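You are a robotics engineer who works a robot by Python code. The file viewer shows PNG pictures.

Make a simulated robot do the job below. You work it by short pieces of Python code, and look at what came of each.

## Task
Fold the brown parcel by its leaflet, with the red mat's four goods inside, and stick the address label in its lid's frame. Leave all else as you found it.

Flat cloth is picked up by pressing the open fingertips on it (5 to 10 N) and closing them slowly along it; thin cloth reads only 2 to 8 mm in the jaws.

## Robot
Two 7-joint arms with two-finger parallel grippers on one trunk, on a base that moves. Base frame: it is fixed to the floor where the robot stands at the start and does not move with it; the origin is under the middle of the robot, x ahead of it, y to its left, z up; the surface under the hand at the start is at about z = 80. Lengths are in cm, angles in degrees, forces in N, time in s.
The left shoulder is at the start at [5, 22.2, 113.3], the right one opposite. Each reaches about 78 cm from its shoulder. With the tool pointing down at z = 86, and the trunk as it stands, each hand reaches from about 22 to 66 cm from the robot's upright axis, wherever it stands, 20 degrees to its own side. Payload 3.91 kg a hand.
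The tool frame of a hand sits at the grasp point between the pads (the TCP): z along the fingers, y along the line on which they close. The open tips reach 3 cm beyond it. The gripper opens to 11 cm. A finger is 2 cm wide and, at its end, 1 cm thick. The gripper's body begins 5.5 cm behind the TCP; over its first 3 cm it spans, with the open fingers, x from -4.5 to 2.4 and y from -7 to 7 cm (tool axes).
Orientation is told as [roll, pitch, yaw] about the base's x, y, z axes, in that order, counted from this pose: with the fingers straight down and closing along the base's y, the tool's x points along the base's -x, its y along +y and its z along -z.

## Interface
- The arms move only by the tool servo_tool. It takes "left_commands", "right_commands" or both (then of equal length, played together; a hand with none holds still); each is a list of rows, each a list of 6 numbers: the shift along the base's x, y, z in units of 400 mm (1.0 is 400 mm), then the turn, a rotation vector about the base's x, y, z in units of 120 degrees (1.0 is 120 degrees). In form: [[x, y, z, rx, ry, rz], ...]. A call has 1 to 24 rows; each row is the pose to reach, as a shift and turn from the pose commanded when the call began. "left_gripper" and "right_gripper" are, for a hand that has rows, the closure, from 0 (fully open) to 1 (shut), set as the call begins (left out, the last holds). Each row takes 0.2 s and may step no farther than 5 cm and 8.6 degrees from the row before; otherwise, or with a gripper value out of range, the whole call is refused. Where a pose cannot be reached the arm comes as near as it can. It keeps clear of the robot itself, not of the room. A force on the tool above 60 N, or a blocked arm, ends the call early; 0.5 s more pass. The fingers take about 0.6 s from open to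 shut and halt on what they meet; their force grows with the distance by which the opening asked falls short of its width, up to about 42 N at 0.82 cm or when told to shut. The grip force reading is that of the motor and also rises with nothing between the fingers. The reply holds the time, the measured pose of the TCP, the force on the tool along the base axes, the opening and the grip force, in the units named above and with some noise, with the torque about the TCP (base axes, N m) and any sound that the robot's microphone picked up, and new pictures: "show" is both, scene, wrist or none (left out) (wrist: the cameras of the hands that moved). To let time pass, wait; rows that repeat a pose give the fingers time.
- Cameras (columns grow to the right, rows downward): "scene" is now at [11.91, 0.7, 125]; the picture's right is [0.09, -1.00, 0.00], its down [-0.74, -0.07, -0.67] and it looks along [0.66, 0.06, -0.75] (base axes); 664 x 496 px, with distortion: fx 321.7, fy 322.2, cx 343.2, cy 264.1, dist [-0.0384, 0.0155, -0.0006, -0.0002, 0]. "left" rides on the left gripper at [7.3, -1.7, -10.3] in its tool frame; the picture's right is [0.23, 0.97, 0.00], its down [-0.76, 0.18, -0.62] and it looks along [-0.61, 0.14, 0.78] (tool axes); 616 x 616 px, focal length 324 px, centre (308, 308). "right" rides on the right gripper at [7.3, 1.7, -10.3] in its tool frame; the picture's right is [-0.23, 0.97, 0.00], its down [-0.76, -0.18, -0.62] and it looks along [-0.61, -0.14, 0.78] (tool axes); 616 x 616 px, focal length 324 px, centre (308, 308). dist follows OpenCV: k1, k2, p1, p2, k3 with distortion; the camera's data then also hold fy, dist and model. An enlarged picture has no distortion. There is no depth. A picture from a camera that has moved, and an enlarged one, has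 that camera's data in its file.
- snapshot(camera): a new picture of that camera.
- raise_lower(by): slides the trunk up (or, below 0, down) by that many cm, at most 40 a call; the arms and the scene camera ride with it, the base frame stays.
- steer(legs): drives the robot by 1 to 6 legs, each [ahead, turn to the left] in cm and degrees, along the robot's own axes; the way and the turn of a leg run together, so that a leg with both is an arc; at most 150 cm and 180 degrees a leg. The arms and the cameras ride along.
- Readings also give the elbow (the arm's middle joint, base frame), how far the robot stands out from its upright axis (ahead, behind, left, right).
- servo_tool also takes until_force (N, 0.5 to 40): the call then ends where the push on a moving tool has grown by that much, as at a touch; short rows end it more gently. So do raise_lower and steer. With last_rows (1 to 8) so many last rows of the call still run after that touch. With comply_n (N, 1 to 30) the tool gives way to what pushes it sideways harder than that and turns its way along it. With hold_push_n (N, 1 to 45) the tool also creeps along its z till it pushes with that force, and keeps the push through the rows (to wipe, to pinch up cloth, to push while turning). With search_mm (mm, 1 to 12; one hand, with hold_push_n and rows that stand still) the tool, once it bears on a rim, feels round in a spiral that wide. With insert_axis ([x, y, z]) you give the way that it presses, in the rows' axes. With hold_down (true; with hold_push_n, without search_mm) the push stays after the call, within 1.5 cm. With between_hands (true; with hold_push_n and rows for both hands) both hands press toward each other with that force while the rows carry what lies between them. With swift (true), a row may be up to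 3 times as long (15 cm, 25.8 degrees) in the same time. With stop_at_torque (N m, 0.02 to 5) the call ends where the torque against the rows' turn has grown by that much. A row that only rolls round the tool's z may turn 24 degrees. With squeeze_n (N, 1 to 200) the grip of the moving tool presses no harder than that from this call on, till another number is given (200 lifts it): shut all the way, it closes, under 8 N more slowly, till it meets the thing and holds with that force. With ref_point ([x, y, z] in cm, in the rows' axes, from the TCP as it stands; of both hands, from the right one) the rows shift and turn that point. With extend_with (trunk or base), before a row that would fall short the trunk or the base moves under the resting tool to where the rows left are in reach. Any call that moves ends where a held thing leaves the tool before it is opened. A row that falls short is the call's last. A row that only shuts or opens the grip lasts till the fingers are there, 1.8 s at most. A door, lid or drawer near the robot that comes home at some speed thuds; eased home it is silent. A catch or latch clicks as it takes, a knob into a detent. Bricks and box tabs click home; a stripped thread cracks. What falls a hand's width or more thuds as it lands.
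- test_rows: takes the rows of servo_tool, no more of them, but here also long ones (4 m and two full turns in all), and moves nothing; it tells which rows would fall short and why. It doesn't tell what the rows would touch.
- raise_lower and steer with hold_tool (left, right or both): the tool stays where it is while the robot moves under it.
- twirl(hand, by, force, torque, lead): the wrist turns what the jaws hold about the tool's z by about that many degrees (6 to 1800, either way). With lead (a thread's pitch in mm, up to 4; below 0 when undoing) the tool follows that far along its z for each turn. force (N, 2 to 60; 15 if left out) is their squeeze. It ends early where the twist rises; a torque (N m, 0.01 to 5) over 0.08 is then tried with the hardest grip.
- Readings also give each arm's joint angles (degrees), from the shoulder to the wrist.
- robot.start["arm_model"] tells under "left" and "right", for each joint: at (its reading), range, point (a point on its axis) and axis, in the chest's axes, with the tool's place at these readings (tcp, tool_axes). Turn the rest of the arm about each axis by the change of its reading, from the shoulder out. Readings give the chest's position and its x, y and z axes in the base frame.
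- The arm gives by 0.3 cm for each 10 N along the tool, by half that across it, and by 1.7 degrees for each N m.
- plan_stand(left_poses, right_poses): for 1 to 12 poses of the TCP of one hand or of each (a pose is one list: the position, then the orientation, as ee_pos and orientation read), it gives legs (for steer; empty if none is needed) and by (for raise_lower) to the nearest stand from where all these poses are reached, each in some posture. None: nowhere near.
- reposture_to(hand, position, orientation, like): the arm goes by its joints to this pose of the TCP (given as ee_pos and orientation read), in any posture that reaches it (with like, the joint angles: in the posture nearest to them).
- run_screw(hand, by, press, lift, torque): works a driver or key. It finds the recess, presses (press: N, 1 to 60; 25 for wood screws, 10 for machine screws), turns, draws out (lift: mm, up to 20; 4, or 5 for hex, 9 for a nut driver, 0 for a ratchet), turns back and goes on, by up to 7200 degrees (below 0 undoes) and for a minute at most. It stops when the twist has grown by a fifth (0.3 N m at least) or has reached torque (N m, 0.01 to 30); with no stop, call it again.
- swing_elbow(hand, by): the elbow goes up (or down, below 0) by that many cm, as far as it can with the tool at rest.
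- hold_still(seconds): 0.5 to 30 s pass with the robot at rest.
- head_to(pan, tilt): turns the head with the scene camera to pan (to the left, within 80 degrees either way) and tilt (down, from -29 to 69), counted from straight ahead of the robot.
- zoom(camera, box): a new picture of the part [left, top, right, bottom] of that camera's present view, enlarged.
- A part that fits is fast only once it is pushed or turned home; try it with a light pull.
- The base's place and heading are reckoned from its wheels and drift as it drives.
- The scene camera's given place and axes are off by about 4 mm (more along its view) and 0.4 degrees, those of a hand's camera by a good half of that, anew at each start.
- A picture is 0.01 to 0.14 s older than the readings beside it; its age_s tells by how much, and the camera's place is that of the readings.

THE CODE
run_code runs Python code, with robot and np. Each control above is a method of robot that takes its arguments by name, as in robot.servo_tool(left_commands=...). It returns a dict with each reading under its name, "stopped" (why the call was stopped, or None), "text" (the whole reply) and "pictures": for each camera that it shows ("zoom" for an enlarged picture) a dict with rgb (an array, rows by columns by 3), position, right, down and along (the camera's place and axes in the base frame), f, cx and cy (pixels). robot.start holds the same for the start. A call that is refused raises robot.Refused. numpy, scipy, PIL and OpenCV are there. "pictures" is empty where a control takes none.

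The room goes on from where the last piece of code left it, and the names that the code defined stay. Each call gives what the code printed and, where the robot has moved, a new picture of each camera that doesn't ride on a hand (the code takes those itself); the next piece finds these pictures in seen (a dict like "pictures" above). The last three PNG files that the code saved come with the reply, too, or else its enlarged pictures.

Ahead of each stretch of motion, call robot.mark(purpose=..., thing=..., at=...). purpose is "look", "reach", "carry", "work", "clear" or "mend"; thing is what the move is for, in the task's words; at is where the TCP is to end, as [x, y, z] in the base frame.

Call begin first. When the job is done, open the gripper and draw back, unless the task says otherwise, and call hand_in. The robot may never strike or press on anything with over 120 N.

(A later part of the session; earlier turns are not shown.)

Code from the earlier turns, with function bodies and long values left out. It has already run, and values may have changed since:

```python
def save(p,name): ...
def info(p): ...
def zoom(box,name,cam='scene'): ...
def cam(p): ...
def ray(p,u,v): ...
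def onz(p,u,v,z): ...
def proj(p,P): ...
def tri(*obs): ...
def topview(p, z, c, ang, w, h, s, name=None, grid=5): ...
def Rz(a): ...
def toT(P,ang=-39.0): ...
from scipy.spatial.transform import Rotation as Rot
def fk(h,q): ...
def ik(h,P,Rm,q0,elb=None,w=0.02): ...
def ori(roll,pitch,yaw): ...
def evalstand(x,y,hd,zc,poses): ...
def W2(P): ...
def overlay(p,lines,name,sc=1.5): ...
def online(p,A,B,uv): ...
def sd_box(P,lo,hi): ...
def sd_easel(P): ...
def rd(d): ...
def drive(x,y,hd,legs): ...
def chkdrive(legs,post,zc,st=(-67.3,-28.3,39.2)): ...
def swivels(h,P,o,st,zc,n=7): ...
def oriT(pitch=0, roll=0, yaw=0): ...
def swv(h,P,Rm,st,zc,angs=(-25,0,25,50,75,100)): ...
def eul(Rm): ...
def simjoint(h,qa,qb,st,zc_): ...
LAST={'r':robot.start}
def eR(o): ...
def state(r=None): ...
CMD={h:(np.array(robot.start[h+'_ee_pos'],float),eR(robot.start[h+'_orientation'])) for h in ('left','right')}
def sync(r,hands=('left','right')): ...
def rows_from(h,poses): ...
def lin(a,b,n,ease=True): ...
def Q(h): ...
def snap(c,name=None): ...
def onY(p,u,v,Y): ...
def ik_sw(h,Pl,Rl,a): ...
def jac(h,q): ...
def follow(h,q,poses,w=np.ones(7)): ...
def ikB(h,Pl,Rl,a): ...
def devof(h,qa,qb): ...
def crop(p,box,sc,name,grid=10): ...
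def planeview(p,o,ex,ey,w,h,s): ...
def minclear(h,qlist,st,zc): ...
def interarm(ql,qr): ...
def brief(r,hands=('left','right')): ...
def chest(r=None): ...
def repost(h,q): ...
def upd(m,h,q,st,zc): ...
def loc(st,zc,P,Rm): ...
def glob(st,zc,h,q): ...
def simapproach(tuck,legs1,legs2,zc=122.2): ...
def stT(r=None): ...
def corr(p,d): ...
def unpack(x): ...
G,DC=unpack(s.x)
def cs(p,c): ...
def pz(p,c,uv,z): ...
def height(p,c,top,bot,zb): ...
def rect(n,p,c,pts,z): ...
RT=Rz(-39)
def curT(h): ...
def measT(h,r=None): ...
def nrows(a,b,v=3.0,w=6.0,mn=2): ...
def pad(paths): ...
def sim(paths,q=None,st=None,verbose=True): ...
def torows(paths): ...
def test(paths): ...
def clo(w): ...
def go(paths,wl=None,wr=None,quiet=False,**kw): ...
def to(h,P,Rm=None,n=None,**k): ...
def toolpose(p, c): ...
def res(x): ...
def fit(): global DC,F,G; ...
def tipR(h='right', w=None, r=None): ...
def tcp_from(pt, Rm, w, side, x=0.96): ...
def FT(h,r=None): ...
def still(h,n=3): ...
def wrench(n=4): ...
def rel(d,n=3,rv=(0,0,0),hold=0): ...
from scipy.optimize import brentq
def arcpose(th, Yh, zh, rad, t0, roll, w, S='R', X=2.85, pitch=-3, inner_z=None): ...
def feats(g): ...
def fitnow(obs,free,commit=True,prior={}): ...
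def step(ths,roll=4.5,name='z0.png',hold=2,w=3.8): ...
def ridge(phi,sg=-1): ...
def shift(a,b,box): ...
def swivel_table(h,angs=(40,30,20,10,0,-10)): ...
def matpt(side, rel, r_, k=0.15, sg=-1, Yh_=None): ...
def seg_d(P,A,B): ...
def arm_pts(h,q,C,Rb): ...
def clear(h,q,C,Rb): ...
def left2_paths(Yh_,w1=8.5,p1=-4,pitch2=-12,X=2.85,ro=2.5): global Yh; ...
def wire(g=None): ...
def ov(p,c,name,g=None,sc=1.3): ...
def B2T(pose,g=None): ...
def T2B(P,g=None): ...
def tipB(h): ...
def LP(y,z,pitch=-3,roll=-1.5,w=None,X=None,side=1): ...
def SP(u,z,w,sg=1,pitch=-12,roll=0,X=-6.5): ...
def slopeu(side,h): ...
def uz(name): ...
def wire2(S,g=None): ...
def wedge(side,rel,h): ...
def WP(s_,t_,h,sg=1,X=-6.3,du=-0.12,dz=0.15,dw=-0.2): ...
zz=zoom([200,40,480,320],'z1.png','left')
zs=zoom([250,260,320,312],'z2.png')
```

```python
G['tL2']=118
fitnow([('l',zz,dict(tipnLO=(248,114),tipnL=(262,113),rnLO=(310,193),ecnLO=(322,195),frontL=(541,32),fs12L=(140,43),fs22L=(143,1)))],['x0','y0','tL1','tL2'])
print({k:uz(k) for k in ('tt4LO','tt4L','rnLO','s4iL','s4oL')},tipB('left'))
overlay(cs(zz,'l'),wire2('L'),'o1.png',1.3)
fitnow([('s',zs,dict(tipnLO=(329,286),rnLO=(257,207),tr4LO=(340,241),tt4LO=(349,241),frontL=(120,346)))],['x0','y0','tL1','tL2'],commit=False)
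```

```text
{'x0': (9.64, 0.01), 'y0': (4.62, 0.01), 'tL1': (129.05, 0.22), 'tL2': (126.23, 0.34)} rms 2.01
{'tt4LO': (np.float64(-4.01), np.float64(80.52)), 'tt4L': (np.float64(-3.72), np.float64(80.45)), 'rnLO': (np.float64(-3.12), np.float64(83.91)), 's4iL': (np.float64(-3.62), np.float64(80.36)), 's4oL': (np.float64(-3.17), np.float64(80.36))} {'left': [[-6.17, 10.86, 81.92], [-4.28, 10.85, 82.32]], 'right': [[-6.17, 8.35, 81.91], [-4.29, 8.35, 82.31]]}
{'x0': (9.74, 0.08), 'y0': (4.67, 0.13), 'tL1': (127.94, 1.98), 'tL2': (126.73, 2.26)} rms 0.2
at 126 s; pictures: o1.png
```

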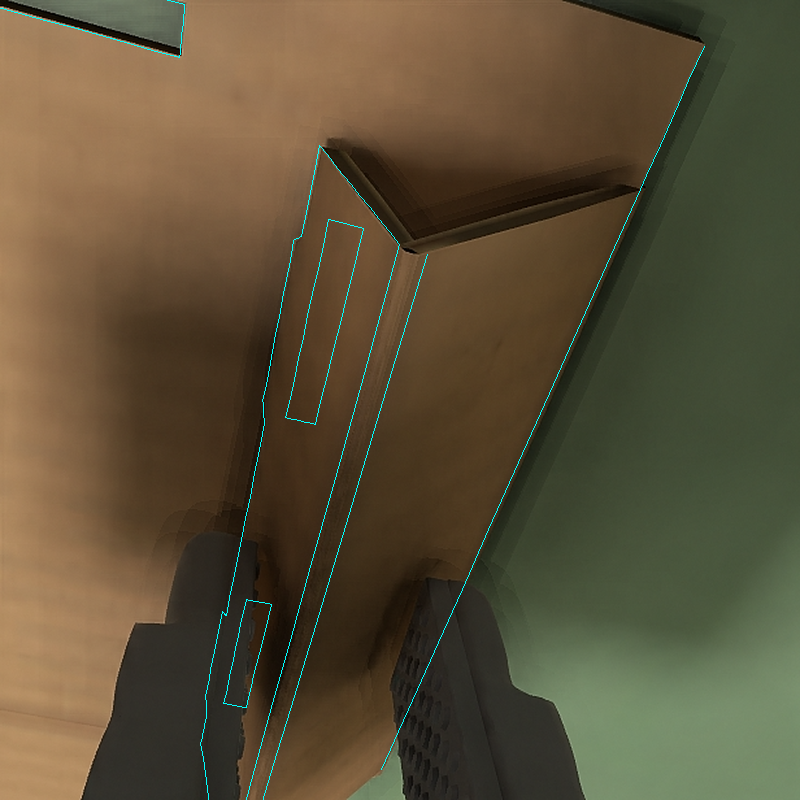

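```python
Pc,Rc=curT('left'); ey=Rz(G['yaw'])[:,1]
p=(Pc+0.15*ey,Rc)
r=go({'left':[p,p,p]},wl=2.07); print(tipB('left'),FT('left'),r['left_grasp_force'])
zz=zoom([200,40,480,320],'z1.png','left'); zs=zoom([250,260,320,312],'z2.png')
```

```text
left T [ 3.01 14.34 85.09] o [0.0, -12.2, -35.1] F [-0.1 -0.2  2.4] w 2.06 g 2.0 q [22.0, 2.0, -21.0, 91.0, 7.0, -99.0, 13.0] elb [-28.  18.  95.]
stopped None t 127.2 []
{'left': [[-6.22, 11.25, 81.98], [-4.35, 11.25, 82.39]], 'right': [[-6.22, 9.1, 81.98], [-4.35, 9.08, 82.39]]} (array([0.07, 0.12, 2.57]), array([-0.022, -0.005, -0.02 ])) 2.0
at 127 s; pictures: scene, z1.png, z2.png
```

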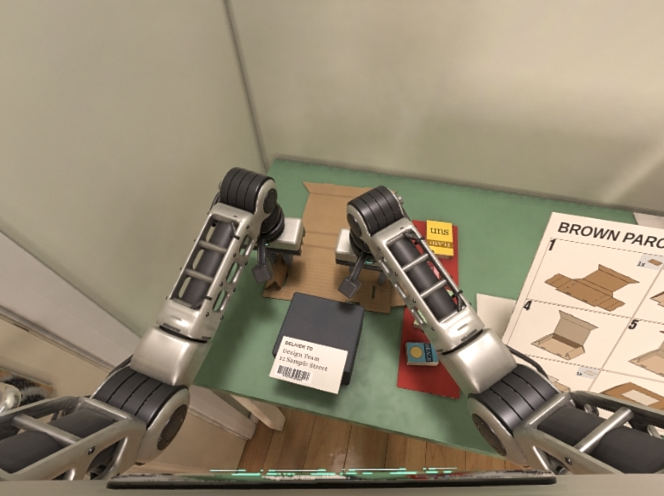

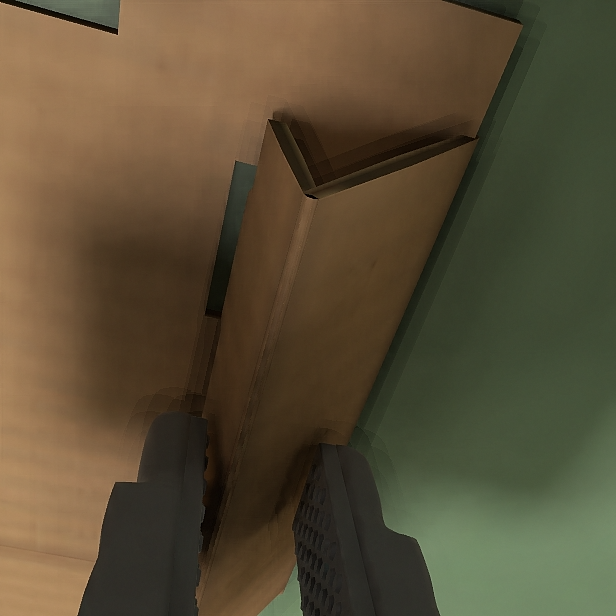

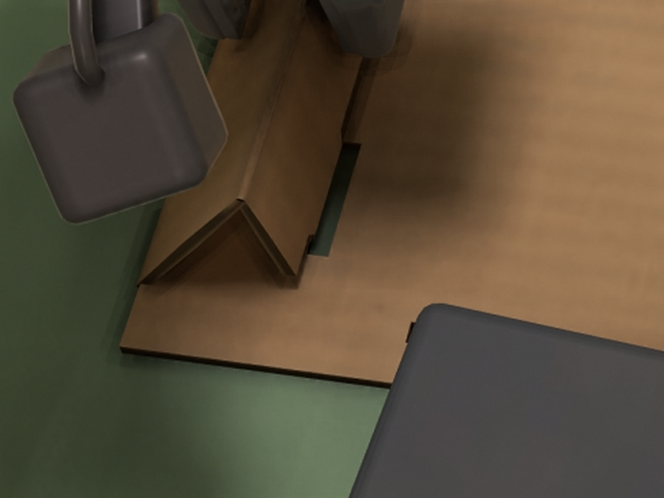

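```python
G['tL1']=124; G['tL2']=137
fitnow([('l',zz,dict(tipnLO=(268,119),tipnL=(285,122),rnLO=(305,195),ecnLO=(318,199),frontL=(522,24),fs12L=(119,34),s4iL=(235,161),s3iL=(204,316)))],['x0','y0','tL1','tL2'])
def tabinfo(S):
    F=feats(G); out=[]
    for k in ('tt4%sO'%S,'tt4%s'%S):
        p=T2B(F[k]); u=abs(p[1])-G['W']; z=p[2]-(G['z']-0.15); out.append('u %.2f z %.2f radius %.2f'%(u,z,np.hypot(u,z)))
    print(out)
tabinfo('L')
old=dict(G); fitnow([('s',zs,dict(tipnLO=(298,279),rnLO=(244,200),tr4LO=(308,235),tt4LO=(315,237),frontL=(120,346),s4iL=(329,256),s3iL=(361,143)))],['x0','y0','tL1','tL2']); tabinfo('L'); G.update(old)
```

```text
{'x0': (9.76, 0.01), 'y0': (4.66, 0.01), 'tL1': (125.13, 0.21), 'tL2': (137.3, 0.32)} rms 1.73
['u -3.32 z 0.41 radius 3.35', 'u -3.03 z 0.37 radius 3.05']
{'x0': (9.75, 0.06), 'y0': (4.71, 0.07), 'tL1': (124.7, 1.54), 'tL2': (137.44, 1.73)} rms 0.21
['u -3.31 z 0.43 radius 3.34', 'u -3.02 z 0.39 radius 3.04']
at 127 s; pictures: none, as the robot has not moved
```

```python
print(tipB('left'),'cmd',T2B(curT('left')[0]+curT('left')[1]@[0.96,2.07/2+0.05,2.97]).round(2))
uo,ui,r_,tip=wedge(125,137.3,1.78); w_mod=uo-ui; print('now',uo,ui,w_mod)
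for s_,t_ in [(127,135),(129,134),(130.5,134),(132,134.5),(133.5,135.5),(134.5,136)]:
    h=brentq(lambda h:wedge(s_,t_,h)[0]-wedge(s_,t_,h)[1]-w_mod,0.5,3.2); o=wedge(s_,t_,h); print(s_,t_,'dh %.2f duo %.2f tip %.2f %.2f'%(h-1.78,o[0]-uo,*o[3]))
```

```text
{'left': [[-6.34, 11.23, 81.98], [-4.47, 11.22, 82.39]], 'right': [[-6.35, 9.07, 81.98], [-4.47, 9.06, 82.39]]} cmd [-6.35 11.01 82.  ]
now -1.063253229699065 -3.1379177867852275 2.0746645570861624
127 135 dh 0.05 duo -0.12 tip -3.33 0.30
129 134 dh 0.03 duo -0.21 tip -3.39 0.19
130.5 134 dh -0.01 duo -0.25 tip -3.40 0.10
132 134.5 dh -0.07 duo -0.28 tip -3.37 0.01
133.5 135.5 dh -0.14 duo -0.29 tip -3.31 -0.08
134.5 136 dh -0.18 duo -0.30 tip -3.27 -0.14
at 127 s; pictures: none, as the robot has not moved
```

```python
Pc,Rc=curT('left')
p=(Pc-0.2*ey+[0,0,0.03],Rc)
r=go({'left':[p,p,p]}); print(tipB('left'),FT('left'),r['left_grasp_force'])
zz=zoom([200,40,480,320],'z1.png','left'); zs=zoom([250,260,320,312],'z2.png')
```

```text
left T [ 3.1  14.   84.97] o [0.3, -12.0, -35.1] F [-0.1  3.4  1.7] w 2.08 g 4.4 q [22.0, 1.0, -21.0, 90.0, 6.0, -99.0, 13.0] elb [-28.  18.  95.]
stopped None t 127.9 []
{'left': [[-6.3, 10.9, 81.87], [-4.41, 10.9, 82.27]], 'right': [[-6.3, 8.73, 81.86], [-4.42, 8.71, 82.26]]} (array([-0.53,  2.72,  1.31]), array([0.087, 0.019, 0.   ])) 4.4
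at 128 s; pictures: scene, z1.png, z2.png
```

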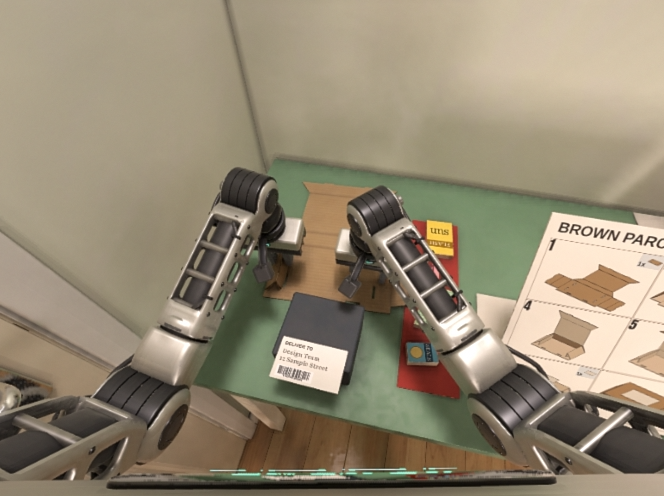

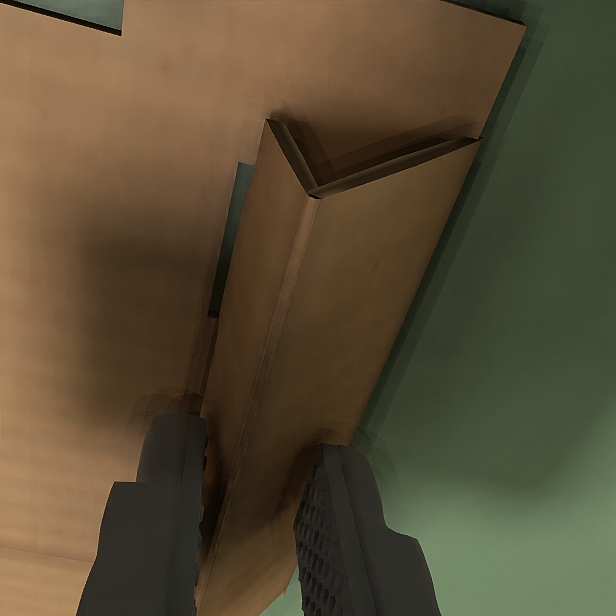

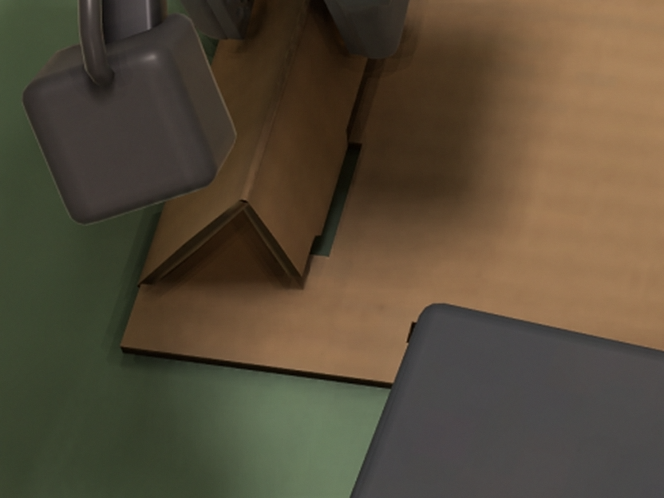

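```python
def fitL_head(zs,o):
    old=dict(G); fitnow([('s',zs,o)],['x0','y0','tL1','tL2']); tabinfo('L'); t=(G['tL1'],G['tL2']); G.update(old); G['tL1'],G['tL2']=t
fitL_head(zs,dict(tipnLO=(304,281),rnLO=(246,202),tr4LO=(314,236),tt4LO=(321,237),frontL=(121,346),s4iL=(329,256),s3iL=(361,143)))
Pc,Rc=curT('left')
p=(Pc-0.25*ey+[0,0,0.0],Rc)
r=go({'left':[p,p,p]}); print(tipB('left'),FT('left'),r['left_grasp_force'])
zz=zoom([200,40,480,320],'z1.png','left'); zs=zoom([250,260,320,312],'z2.png')
```

```text
{'x0': (9.74, 0.06), 'y0': (4.72, 0.07), 'tL1': (125.24, 1.53), 'tL2': (135.48, 1.74)} rms 0.22
['u -3.43 z 0.42 radius 3.46', 'u -3.14 z 0.37 radius 3.16']
left T [ 3.09 14.01 84.94] o [0.6, -12.0, -34.9] F [-2.5  5.   0.8] w 2.15 g 5.4 q [22.0, 1.0, -21.0, 90.0, 6.0, -99.0, 13.0] elb [-28.  18.  95.]
stopped None t 128.6 []
{'left': [[-6.3, 10.96, 81.85], [-4.43, 10.96, 82.25]], 'right': [[-6.3, 8.71, 81.82], [-4.42, 8.71, 82.22]]} (array([-1.02,  4.67,  1.32]), array([0.225, 0.04 , 0.01 ])) 5.4
at 129 s; pictures: scene, z1.png, z2.png
```

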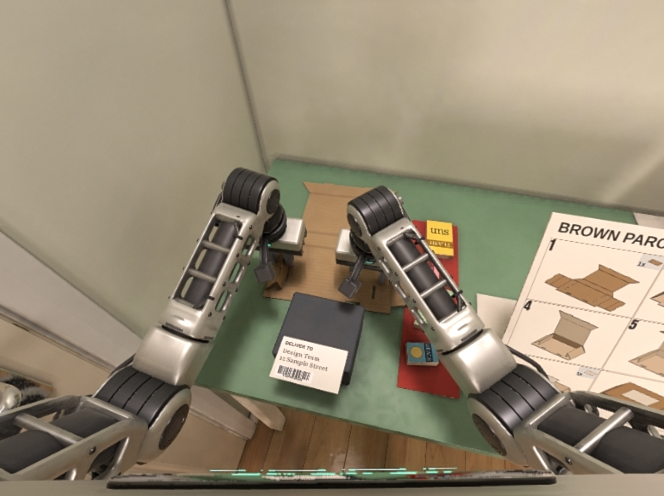

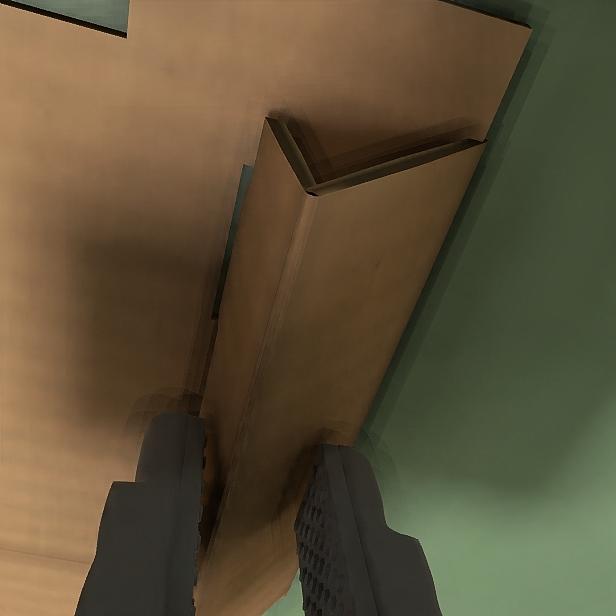

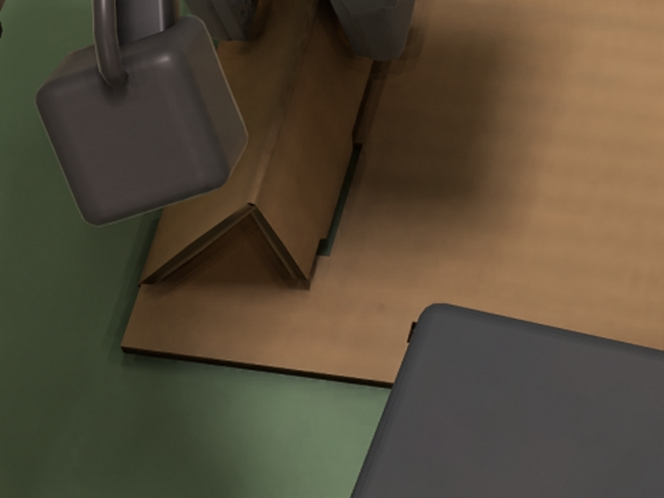

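```python
fitL_head(zs,dict(tipnLO=(310,283),rnLO=(253,205),tr4LO=(319,239),tt4LO=(327,239),frontL=(121,346),s4iL=(329,256),s3iL=(361,143)))
def rot_about(h,ang,y,z=80.2,n=2):
    Pc,Rc=curT(h); c=B2T(([0,y,z],np.eye(3)))[0]; ax=Rz(G['yaw'])[:,0]; out=[]
    for t in np.linspace(0,1,n+1)[1:]:
        Rx=Rot.from_rotvec(ax*np.radians(ang*t)).as_matrix(); out.append((c+Rx@(Pc-c),Rx@Rc))
    return out
p=rot_about('left',4.5,G['W'])
r=go({'left':p+[p[-1]]*2}); print(tipB('left'),FT('left'),r['left_grasp_force'])
zz=zoom([200,40,480,320],'z1.png','left'); zs=zoom([250,260,320,312],'z2.png')
```

```text
{'x0': (9.74, 0.06), 'y0': (4.72, 0.07), 'tL1': (126.95, 1.54), 'tL2': (133.99, 1.74)} rms 0.21
['u -3.53 z 0.33 radius 3.55', 'u -3.24 z 0.29 radius 3.25']
left T [ 3.1  13.72 84.85] o [5.1, -12.0, -35.6] F [-1.4  4.1  1.8] w 2.14 g 5.1 q [23.0, 1.0, -24.0, 89.0, 2.0, -100.0, 15.0] elb [-28.  18.  96.]
stopped None t 129.5 []
{'left': [[-6.33, 10.89, 81.85], [-4.44, 10.87, 82.25]], 'right': [[-6.31, 8.67, 81.66], [-4.43, 8.64, 82.06]]} (array([-0.78,  4.03,  1.95]), array([ 0.153,  0.034, -0.07 ])) 5.1
at 130 s; pictures: scene, z1.png, z2.png
```

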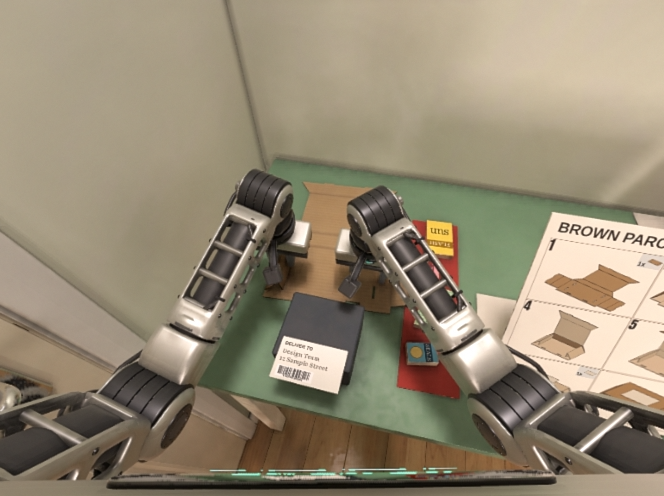

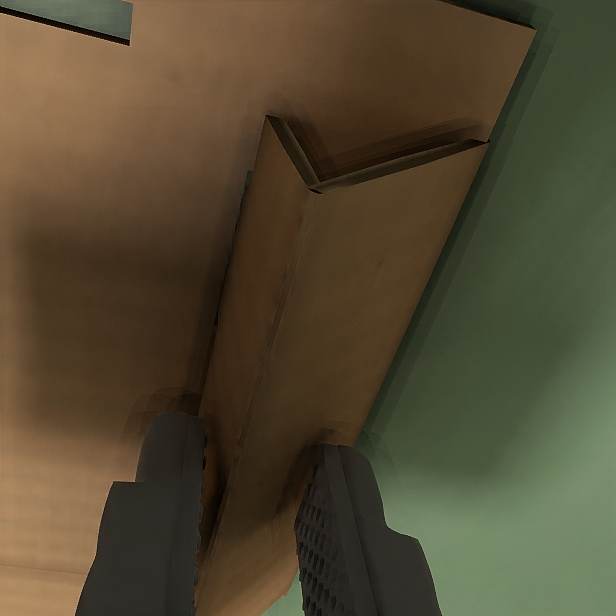

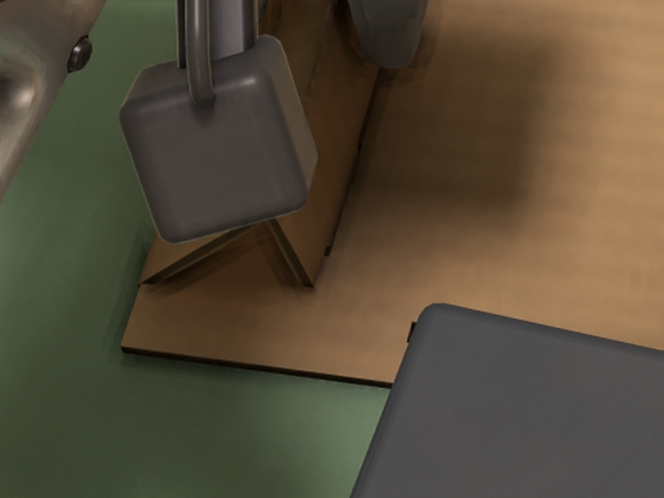

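```python
p=rot_about('left',3,G['W']); p+= [(p[-1][0]+[0,0,-0.12],p[-1][1]),(p[-1][0]+[0,0,-0.25],p[-1][1])]
r=go({'left':p+[p[-1]]*2}); print(tipB('left'),FT('left'),r['left_grasp_force'])
zz=zoom([200,40,480,320],'z1.png','left'); zs=zoom([250,260,320,312],'z2.png')
```

```text
left T [ 3.16 13.31 84.87] o [8.7, -12.2, -36.3] F [-2.7  5.   7.4] w 2.09 g 4.7 q [23.0, 0.0, -27.0, 88.0, -1.0, -100.0, 16.0] elb [-27.  18.  96.]
stopped None t 130.8 ['heard: click, click']
{'left': [[-6.28, 10.65, 81.96], [-4.4, 10.59, 82.37]], 'right': [[-6.27, 8.48, 81.64], [-4.39, 8.44, 82.04]]} (array([-2.76,  4.77,  7.87]), array([0.238, 0.103, 0.   ])) 4.7
at 131 s; pictures: scene, z1.png, z2.png
```

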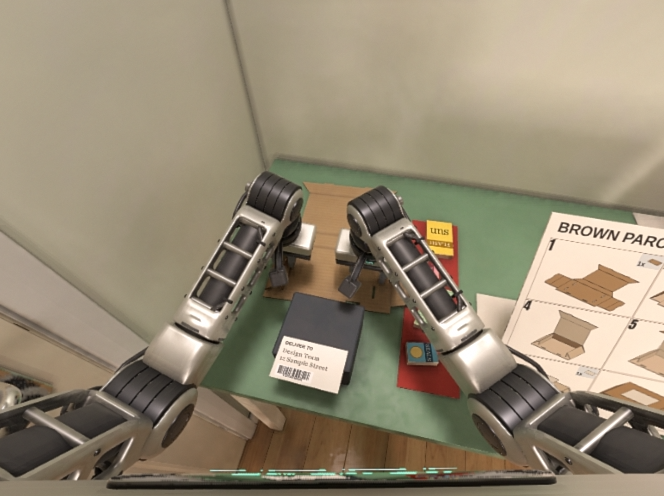

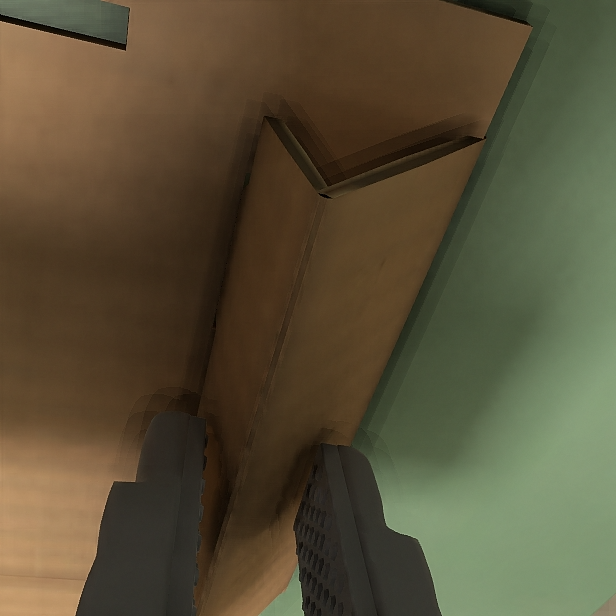

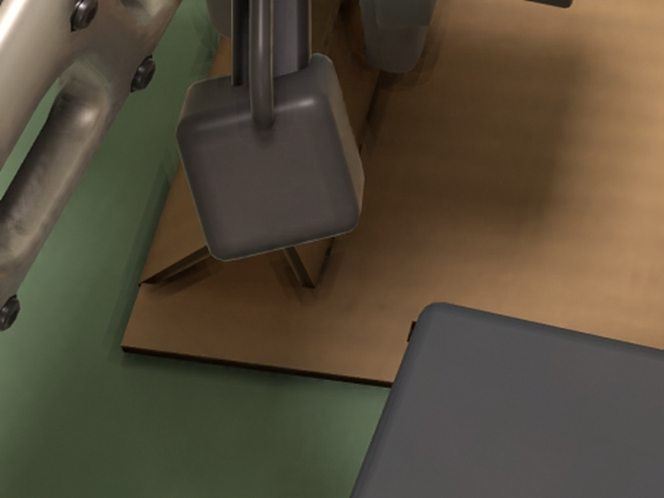

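```python
robot.mark(purpose='reach',thing='brown parcel: left holds the floor, right takes the right side',at=list(W2(SP(4.8,82.2,5.0,sg=-1,X=-7.0)[0])))
sync(LAST['r'],('right',))
Pl,Rl=curT('left')
wl=6.2; lh=LP(7.3,81.0,-10,0,w=wl,X=-6.3,side=-1)
pl_=[(Pl+[0,0,0.4],Rl)]+lin((Pl+[0,0,0.4],Rl),(lh[0]+[0,0,1.2],lh[1]),3)+[(lh[0]+[0,0,0.5],lh[1]),lh]
Pr,Rr=measT('right'); up=0.62
pr=[(Pr+[0,0,1.8],Rr),(Pr+[0,-0.3,4.2],Rr),SP(-1.2,86.6,5.0,sg=-1,X=-6.6),SP(1.5,87.0,5.0,sg=-1,X=-6.8),SP(4.0,86.8,5.0,sg=-1,X=-7.0),SP(4.9,85.6,5.0,sg=-1,X=-7.0),SP(4.9,84.0,5.0,sg=-1,X=-7.0)]
q,m,ia=sim({'left':pl_,'right':pr})
a=torows({'left':pl_,'right':[(p+[0,0,up],R) for p,R in pr]}); t=robot.test_rows(**a)['text']; print(t)
if t.startswith('every') and m['reasel']>1 and m['lhandle']>0.4:
    r=robot.servo_tool(**a,left_gripper=clo(wl),right_gripper=clo(5.0)); CMD['left']=(W2(lh[0]),RT@lh[1]); sync(r,('right',)); brief(r); print(tipB('left'),tipB('right'))
    r=go({'left':still('left',5)},hold_push_n=20,hold_down=True); print(tipB('left'))
    zz=zoom([150,60,560,470],'z0.png','right'); zl=zoom([100,20,500,420],'z1.png','left')
```

```text
sim {'lhandle': 3.2, 'lblock': 4.0, 'reasel': 1.3, 'rblock': 4.7} inter 1.1 err 0.0 {'left': ([23.0, 1.0, -20.0, 87.0, 7.0, -99.0, 12.0], [-28.0, 18.0, 96.0]), 'right': ([18.0, 6.0, -26.0, 103.0, 7.0, -107.0, 36.0], [-20.0, -28.0, 95.0])}
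every row is in reach
left T [ 3.22 14.73 84.06] o [0.4, -9.8, -34.8] F [-0.6  1.1  0.5] w 6.18 g 0.1 q [23.0, 1.0, -20.0, 87.0, 7.0, -99.0, 12.0] elb [-28.  18.  96.]
right T [  3.79 -10.42  86.48] o [-0.1, -11.3, -34.9] F [0.4 0.2 1.7] w 4.98 g 0.0 q [17.0, 6.0, -26.0, 103.0, 7.0, -107.0, 36.0] elb [-20. -28.  94.]
stopped None t 133.2 []
{'left': [[-6.26, 13.68, 80.99], [-4.36, 13.68, 81.32]], 'right': [[-6.24, 7.4, 80.95], [-4.34, 7.39, 81.28]]} {'left': [[-7.39, -12.07, 83.38], [-5.51, -12.07, 83.75]], 'right': [[-7.4, -17.15, 83.38], [-5.51, -17.16, 83.76]]}
left T [ 3.45 14.8  83.3 ] o [-0.7, -9.9, -35.1] F [-6.9  3.  18.8] w 6.15 g 0.1 q [23.0, 1.0, -20.0, 86.0, 8.0, -97.0, 11.0] elb [-28.  18.  96.]
stopped None t 134.4 []
{'left': [[-5.98, 13.66, 80.17], [-4.09, 13.65, 80.5]], 'right': [[-6.02, 7.41, 80.25], [-4.12, 7.41, 80.58]]}
at 134 s; pictures: scene, z0.png, z1.png
```

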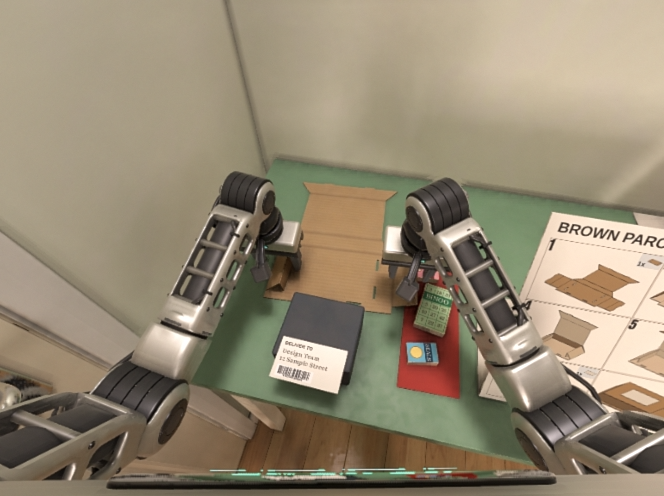

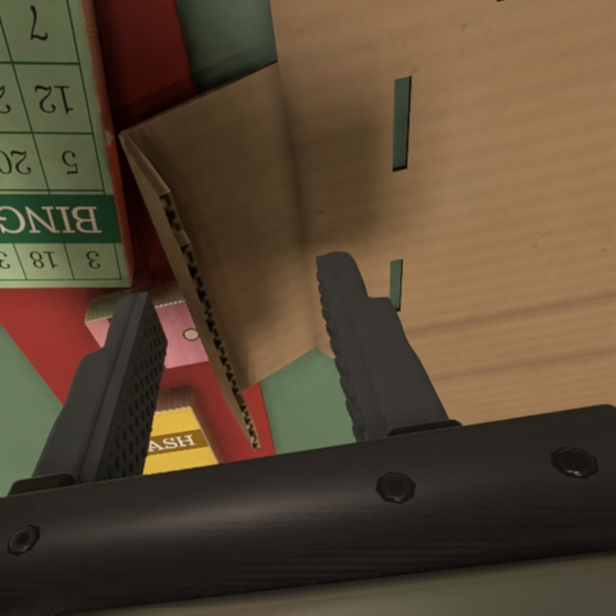

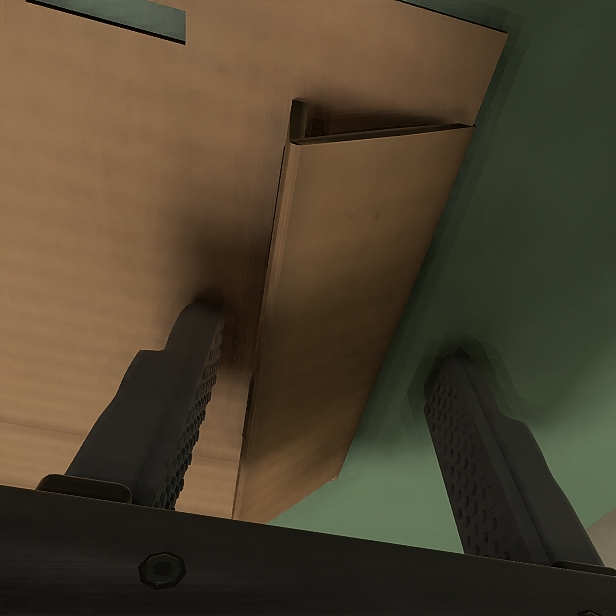

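```python
G['tL1']=133.5; G['tL2']=136.5
fitnow([('r',zz,dict(tipnR=(170,192),tipnRO=(160,196),rnRO=(120,134),nearR=(277,61),farR=(317,347),tipfRO=(254,448),s4oR=(394,79),s4iR=(412,76),s3oR=(392,171),s3iR=(408,169),s2oR=(390,261),s2iR=(403,259)))],['x0','y0','yaw','tR1','tR2'])
print({k:uz(k) for k in ('rnRO','ecnRO','tipnRO')},tipB('right'),FT('right'))
XR=-7.1
pB=[SP(u,z,5.0,sg=-1,X=XR) for u,z in [(4.75,82.5),(4.55,82.05),(4.2,82.03),(3.85,82.1),(3.45,82.55),(3.0,82.8),(2.4,82.85),(1.4,82.85),(0.15,82.8)]]+[SP(u,82.75,5.0,sg=-1,X=XR) for u in (-0.55,-1.2,-1.75,-2.2)]
q,m,ia=sim({'right':pB}); ok=test({'right':pB})
robot.mark(purpose='work',thing='brown parcel: fold the right side into its slots (leaflet step 3)',at=list(W2(SP(-1.3,81.7,2.2,sg=-1,X=XR)[0])))
if ok and m['reasel']>1:
    r=go({'right':pB+[pB[-1]]}); print(tipB('right'),FT('right'),FT('left'))
    zz=zoom([150,60,560,470],'z0.png','right'); zs=zoom([340,265,420,325],'z2.png')
```

```text
{'x0': (9.67, 0.02), 'y0': (4.55, 0.02), 'yaw': (4.01, 0.11), 'tR1': (27.76, 0.4), 'tR2': (84.72, 0.6)} rms 1.4
{'rnRO': (np.float64(4.31), np.float64(82.46)), 'ecnRO': (np.float64(4.24), np.float64(82.27)), 'tipnRO': (np.float64(3.09), np.float64(85.41))} {'left': [[-7.29, -11.94, 83.53], [-5.4, -11.95, 83.91]], 'right': [[-7.28, -17.03, 83.54], [-5.4, -17.02, 83.92]]} (array([-0.09, -0.1 , -0.07]), array([ 0.014, -0.001, -0.02 ]))
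sim {'reasel': 1.3} inter 3.4 err 0.0 {'right': ([21.0, -2.0, -32.0, 94.0, 2.0, -104.0, 41.0], [-19.0, -23.0, 95.0])}
every row is in reach
right T [ 3.38 -3.25 86.21] o [-0.4, -12.1, -35.0] F [-0.5 -1.7  1.2] w 4.96 g 1.5 q [21.0, -2.0, -32.0, 94.0, 1.0, -104.0, 41.0] elb [-19. -23.  95.]
stopped None t 137.4 []
{'left': [[-7.13, -4.83, 83.09], [-5.26, -4.83, 83.49]], 'right': [[-7.13, -9.89, 83.12], [-5.26, -9.88, 83.52]]} (array([-0.46, -1.66,  1.2 ]), array([-0.108, -0.01 ,  0.03 ])) (array([-7.29,  2.33, 18.2 ]), array([-0.514,  0.253, -0.26 ]))
at 137 s; pictures: scene, z0.png, z2.png
```

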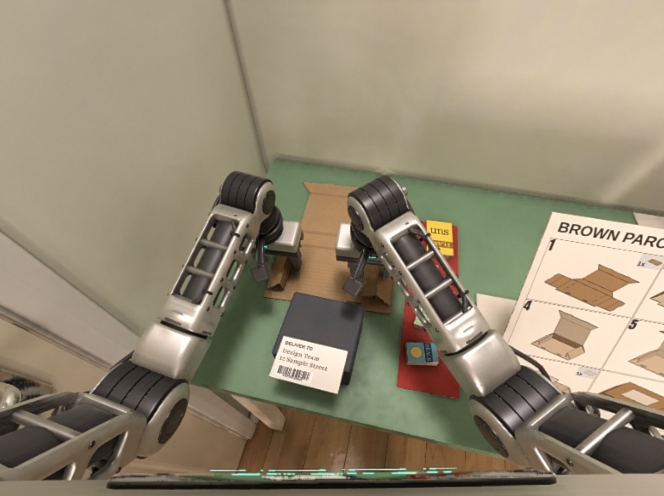

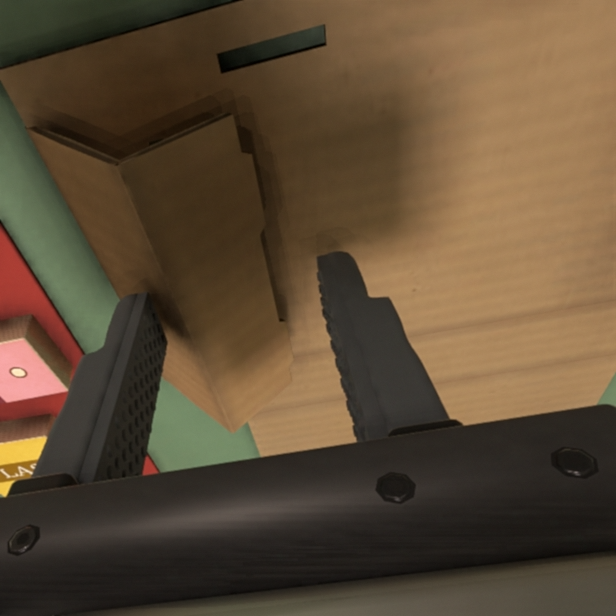

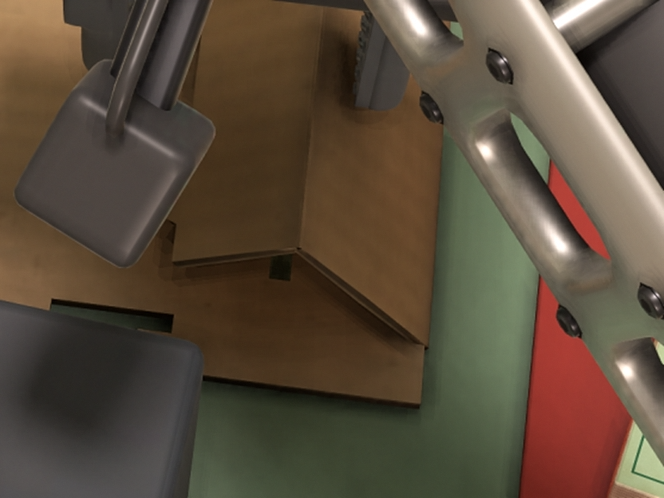

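```python
G['tR1']=128; G['tR2']=85
fitnow([('r',zz,dict(tipnRO=(234,116),rnRO=(121,164),rfRO=(233,431),tr4RO=(241,152),tt4RO=(251,154),tr2RO=(279,320),fs22R=(217,54),fs21R=(325,25),fs11R=(326,45),fs12R=(221,73)))],['x0','y0','tR1','tR2'])
def fit_head(S,zs,o):
    old=dict(G); fitnow([('s',zs,o)],['x0','y0','t%s1'%S,'t%s2'%S]); tabinfo(S); t=(G['t%s1'%S],G['t%s2'%S]); G.update(old); G['t%s1'%S],G['t%s2'%S]=t
tabinfo('R'); print({k:uz(k) for k in ('tipnRO','rnRO')})
fit_head('R',zs,dict(tipnRO=(172,263),rnRO=(298,249),frontR=(421,403),fs12R=(173,313),fs11R=(52,298),s4oR=(291,280),s4iR=(268,278)))
def meanpose(h,n=4):
    ps=[]
    for i in range(n):
        p=snap(h); P,Rm=toolpose(p,h[0]); ps.append(P)
    return toT(np.mean(ps,0)),np.std(ps,0)
print(meanpose('right'),curT('right')[0],measT('right')[0])
```

```text
{'x0': (9.81, 0.01), 'y0': (4.5, 0.01), 'tR1': (130.88, 0.22), 'tR2': (83.23, 0.47)} rms 0.94
['u -6.07 z 1.73 radius 6.31', 'u -5.90 z 1.48 radius 6.08']
{'tipnRO': (np.float64(-5.81), np.float64(82.11)), 'rnRO': (np.float64(-3.17), np.float64(83.9))}
{'x0': (9.72, 0.06), 'y0': (4.59, 0.05), 'tR1': (131.06, 1.48), 'tR2': (84.01, 3.3)} rms 0.19
['u -6.05 z 1.67 radius 6.28', 'u -5.88 z 1.42 radius 6.05']
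(array([ 3.47504391, -3.21267347, 86.26712218]), array([0., 0., 0.])) [ 3.4122176  -3.18089781 85.8546936 ] [ 3.37708448 -3.24872289 86.21      ]
at 137 s; pictures: none, as the robot has not moved
```

```python
CMD['right']=(CMD['right'][0]+[0,0,0.3],CMD['right'][1]); G['x0']=9.74; G['y0']=4.55
r=go({'right':[SP(-2.05,82.7,3.7,sg=-1,X=XR)]},wr=3.7,quiet=True)
for s_,t_,h in [(132,92,2.3),(130,106,2.15)]:
    p,w=WP(s_,t_,h,sg=-1,X=XR,dz=0.08); r=go({'right':[p]},wr=w,quiet=True); print(round(w,2),tipB('right'),FT('right'),r['right_grasp_force'])
wc=w
for s_,t_,h in [(128.5,118,2.0),(127.5,128,1.75)]:
    p,w=WP(s_,t_,h,sg=-1,X=XR,du=-0.05,dz=0.02,dw=-0.1); r=go({'right':[p,p]},quiet=True); print(round(w,2),tipB('right'),FT('right'),r['right_grasp_force'])
zz=zoom([150,60,430,340],'z0.png','right'); zs=zoom([350,275,410,320],'z2.png')
```

```text
2.55 {'left': [[-7.02, -7.42, 82.58], [-5.13, -7.42, 82.97]], 'right': [[-7.02, -10.06, 82.58], [-5.14, -10.07, 82.97]]} (array([-0.56, -0.58,  1.4 ]), array([ 0.03 ,  0.011, -0.01 ])) 0.2
2.39 {'left': [[-7.04, -7.85, 82.33], [-5.16, -7.85, 82.74]], 'right': [[-7.05, -10.3, 82.33], [-5.16, -10.3, 82.74]]} (array([0.26, 1.75, 3.3 ]), array([0.072, 0.007, 0.02 ])) 0.7
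2.34 {'left': [[-7.1, -7.95, 82.32], [-5.22, -7.95, 82.72]], 'right': [[-7.11, -10.41, 82.31], [-5.23, -10.41, 82.71]]} (array([0.46, 1.02, 3.  ]), array([ 0.031,  0.025, -0.01 ])) 0.8
2.29 {'left': [[-7.08, -8.35, 82.0], [-5.21, -8.37, 82.4]], 'right': [[-7.09, -10.81, 81.99], [-5.21, -10.81, 82.39]]} (array([-0.86,  2.01,  2.3 ]), array([0.058, 0.008, 0.03 ])) 1.5
at 141 s; pictures: scene, z0.png, z2.png
```

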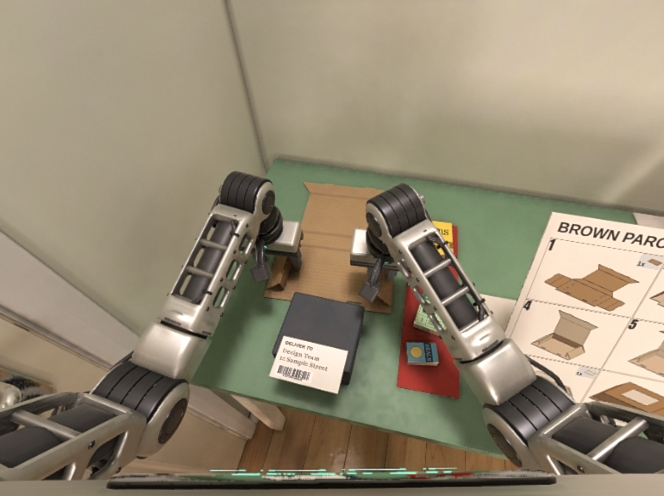

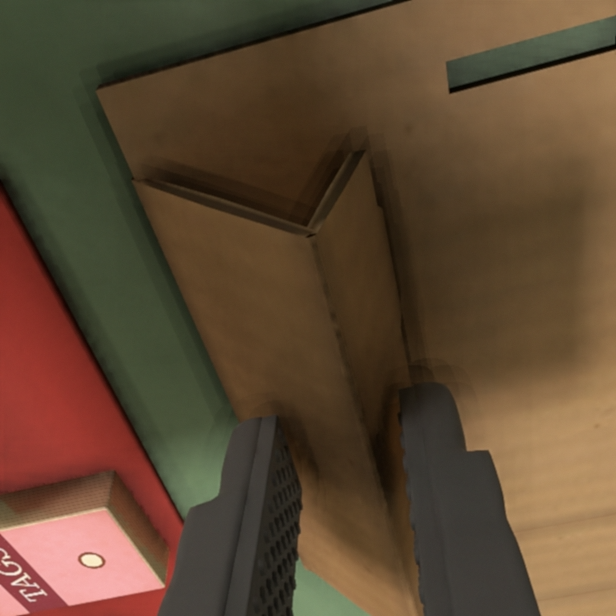

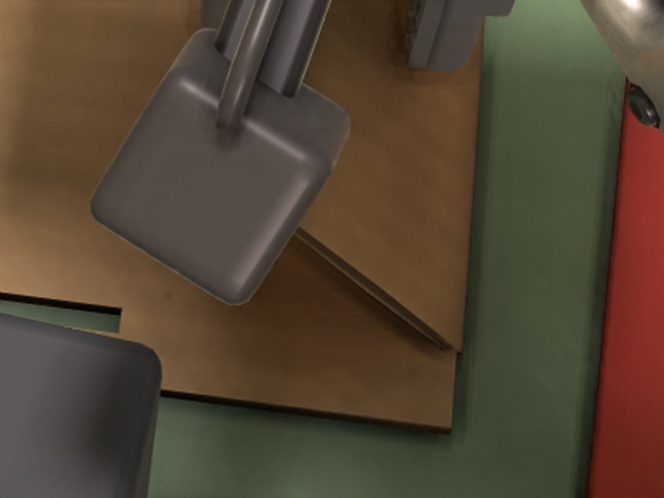

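```python
G['tR1']=128; G['tR2']=126
fitnow([('r',zz,dict(tipnRO=(366,151),tipnR=(350,155),rnRO=(317,233),ecnRO=(308,237),frontR=(97,91),fs22R=(446,62),fs12R=(449,94)))],['x0','y0','tR1','tR2']); tabinfo('R'); print(tipB('right'))
```

```text
{'x0': (9.78, 0.01), 'y0': (4.59, 0.01), 'tR1': (131.73, 0.26), 'tR2': (123.35, 0.39)} rms 1.67
['u -4.19 z 0.17 radius 4.19', 'u -3.90 z 0.10 radius 3.90']
{'left': [[-7.12, -8.4, 82.0], [-5.25, -8.41, 82.4]], 'right': [[-7.13, -10.85, 81.99], [-5.25, -10.85, 82.39]]}
at 141 s; pictures: none, as the robot has not moved
```

```python
Pc,Rc=curT('right'); ey=Rz(G['yaw'])[:,1]
p=(Pc-0.16*ey,Rc)
r=go({'right':[p,p,p]},wr=2.06); print(tipB('right'),FT('right'),r['right_grasp_force'])
zz=zoom([150,60,430,340],'z0.png','right')
```

```text
right T [ 3.67 -5.63 85.28] o [0.3, -12.3, -35.1] F [-0.6  0.3  3.1] w 2.1 g 2.5 q [19.0, 1.0, -30.0, 96.0, 3.0, -102.0, 39.0] elb [-20. -25.  95.]
stopped None t 141.5 []
{'left': [[-7.11, -8.65, 82.18], [-5.23, -8.66, 82.59]], 'right': [[-7.11, -10.85, 82.17], [-5.24, -10.85, 82.58]]} (array([0.26, 0.12, 3.37]), array([ 0.023,  0.019, -0.01 ])) 2.5
at 142 s; pictures: scene, z0.png
```

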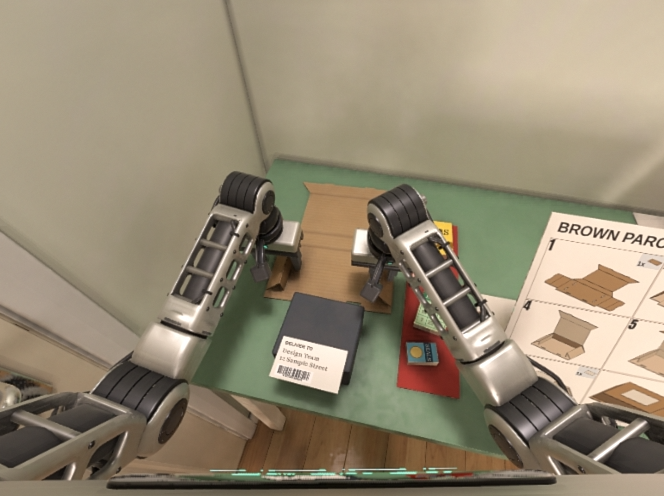

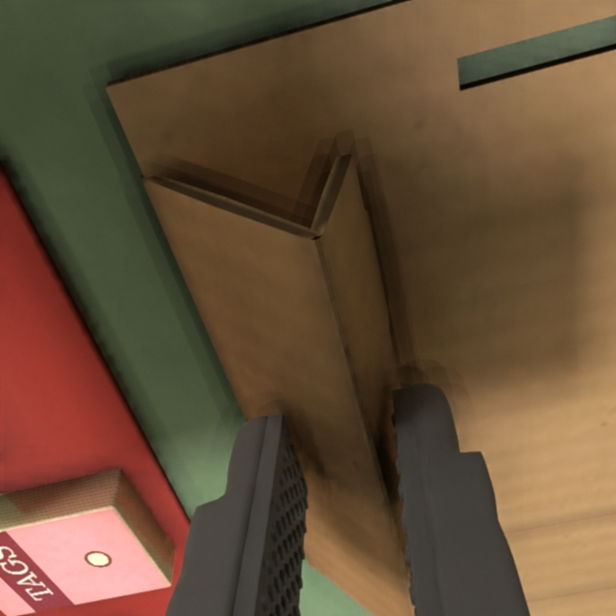

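```python
fitnow([('r',zz,dict(tipnRO=(353,154),tipnR=(337,157),rnRO=(321,235),ecnRO=(311,239),frontR=(107,87),fs22R=(457,59),fs12R=(460,91)))],['x0','y0','tR1','tR2']); tabinfo('R'); print(tipB('right'))
overlay(cs(zz,'r'),wire2('R'),'o1.png',1.3); zoom([270,120,370,220],'z1.png','right')
```

```text
{'x0': (9.81, 0.01), 'y0': (4.53, 0.01), 'tR1': (129.77, 0.25), 'tR2': (130.47, 0.37)} rms 1.42
['u -3.76 z 0.20 radius 3.76', 'u -3.46 z 0.15 radius 3.47']
{'left': [[-7.14, -8.58, 82.18], [-5.26, -8.59, 82.59]], 'right': [[-7.14, -10.79, 82.17], [-5.26, -10.79, 82.58]]}
at 142 s; pictures: o1.png, z1.png
```

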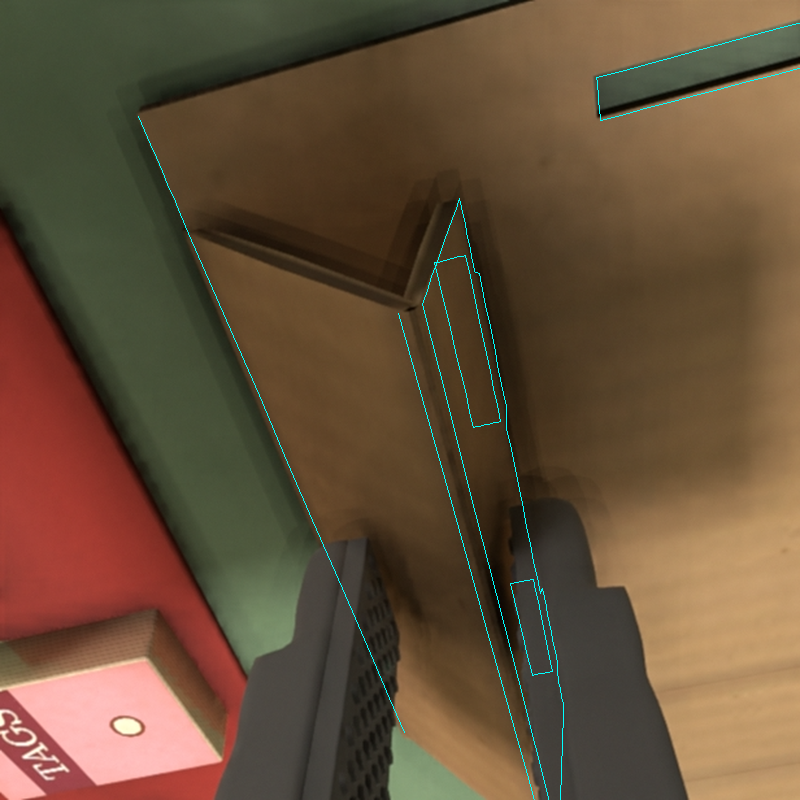

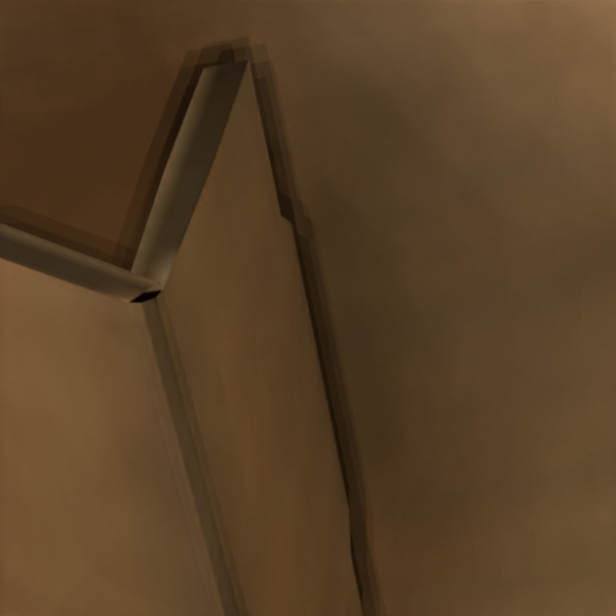

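```python
Pc,Rc=curT('right')
p=(Pc-0.16*ey+[0,0,-0.1],Rc)
r=go({'right':[p,p,p]}); print(tipB('right'),FT('right'),r['right_grasp_force'])
zz=zoom([150,60,430,340],'z0.png','right'); zoom([270,120,370,220],'z1.png','right')
```

```text
right T [ 3.48 -5.78 85.16] o [0.0, -12.0, -34.9] F [0.2 1.  4. ] w 2.1 g 2.0 q [19.0, 1.0, -30.0, 96.0, 3.0, -103.0, 39.0] elb [-20. -25.  95.]
stopped None t 142.2 []
{'left': [[-7.36, -8.74, 82.06], [-5.47, -8.74, 82.45]], 'right': [[-7.35, -10.94, 82.06], [-5.48, -10.94, 82.45]]} (array([0.12, 1.74, 4.02]), array([0.073, 0.021, 0.03 ])) 2.0
at 142 s; pictures: scene, z0.png, z1.png
```

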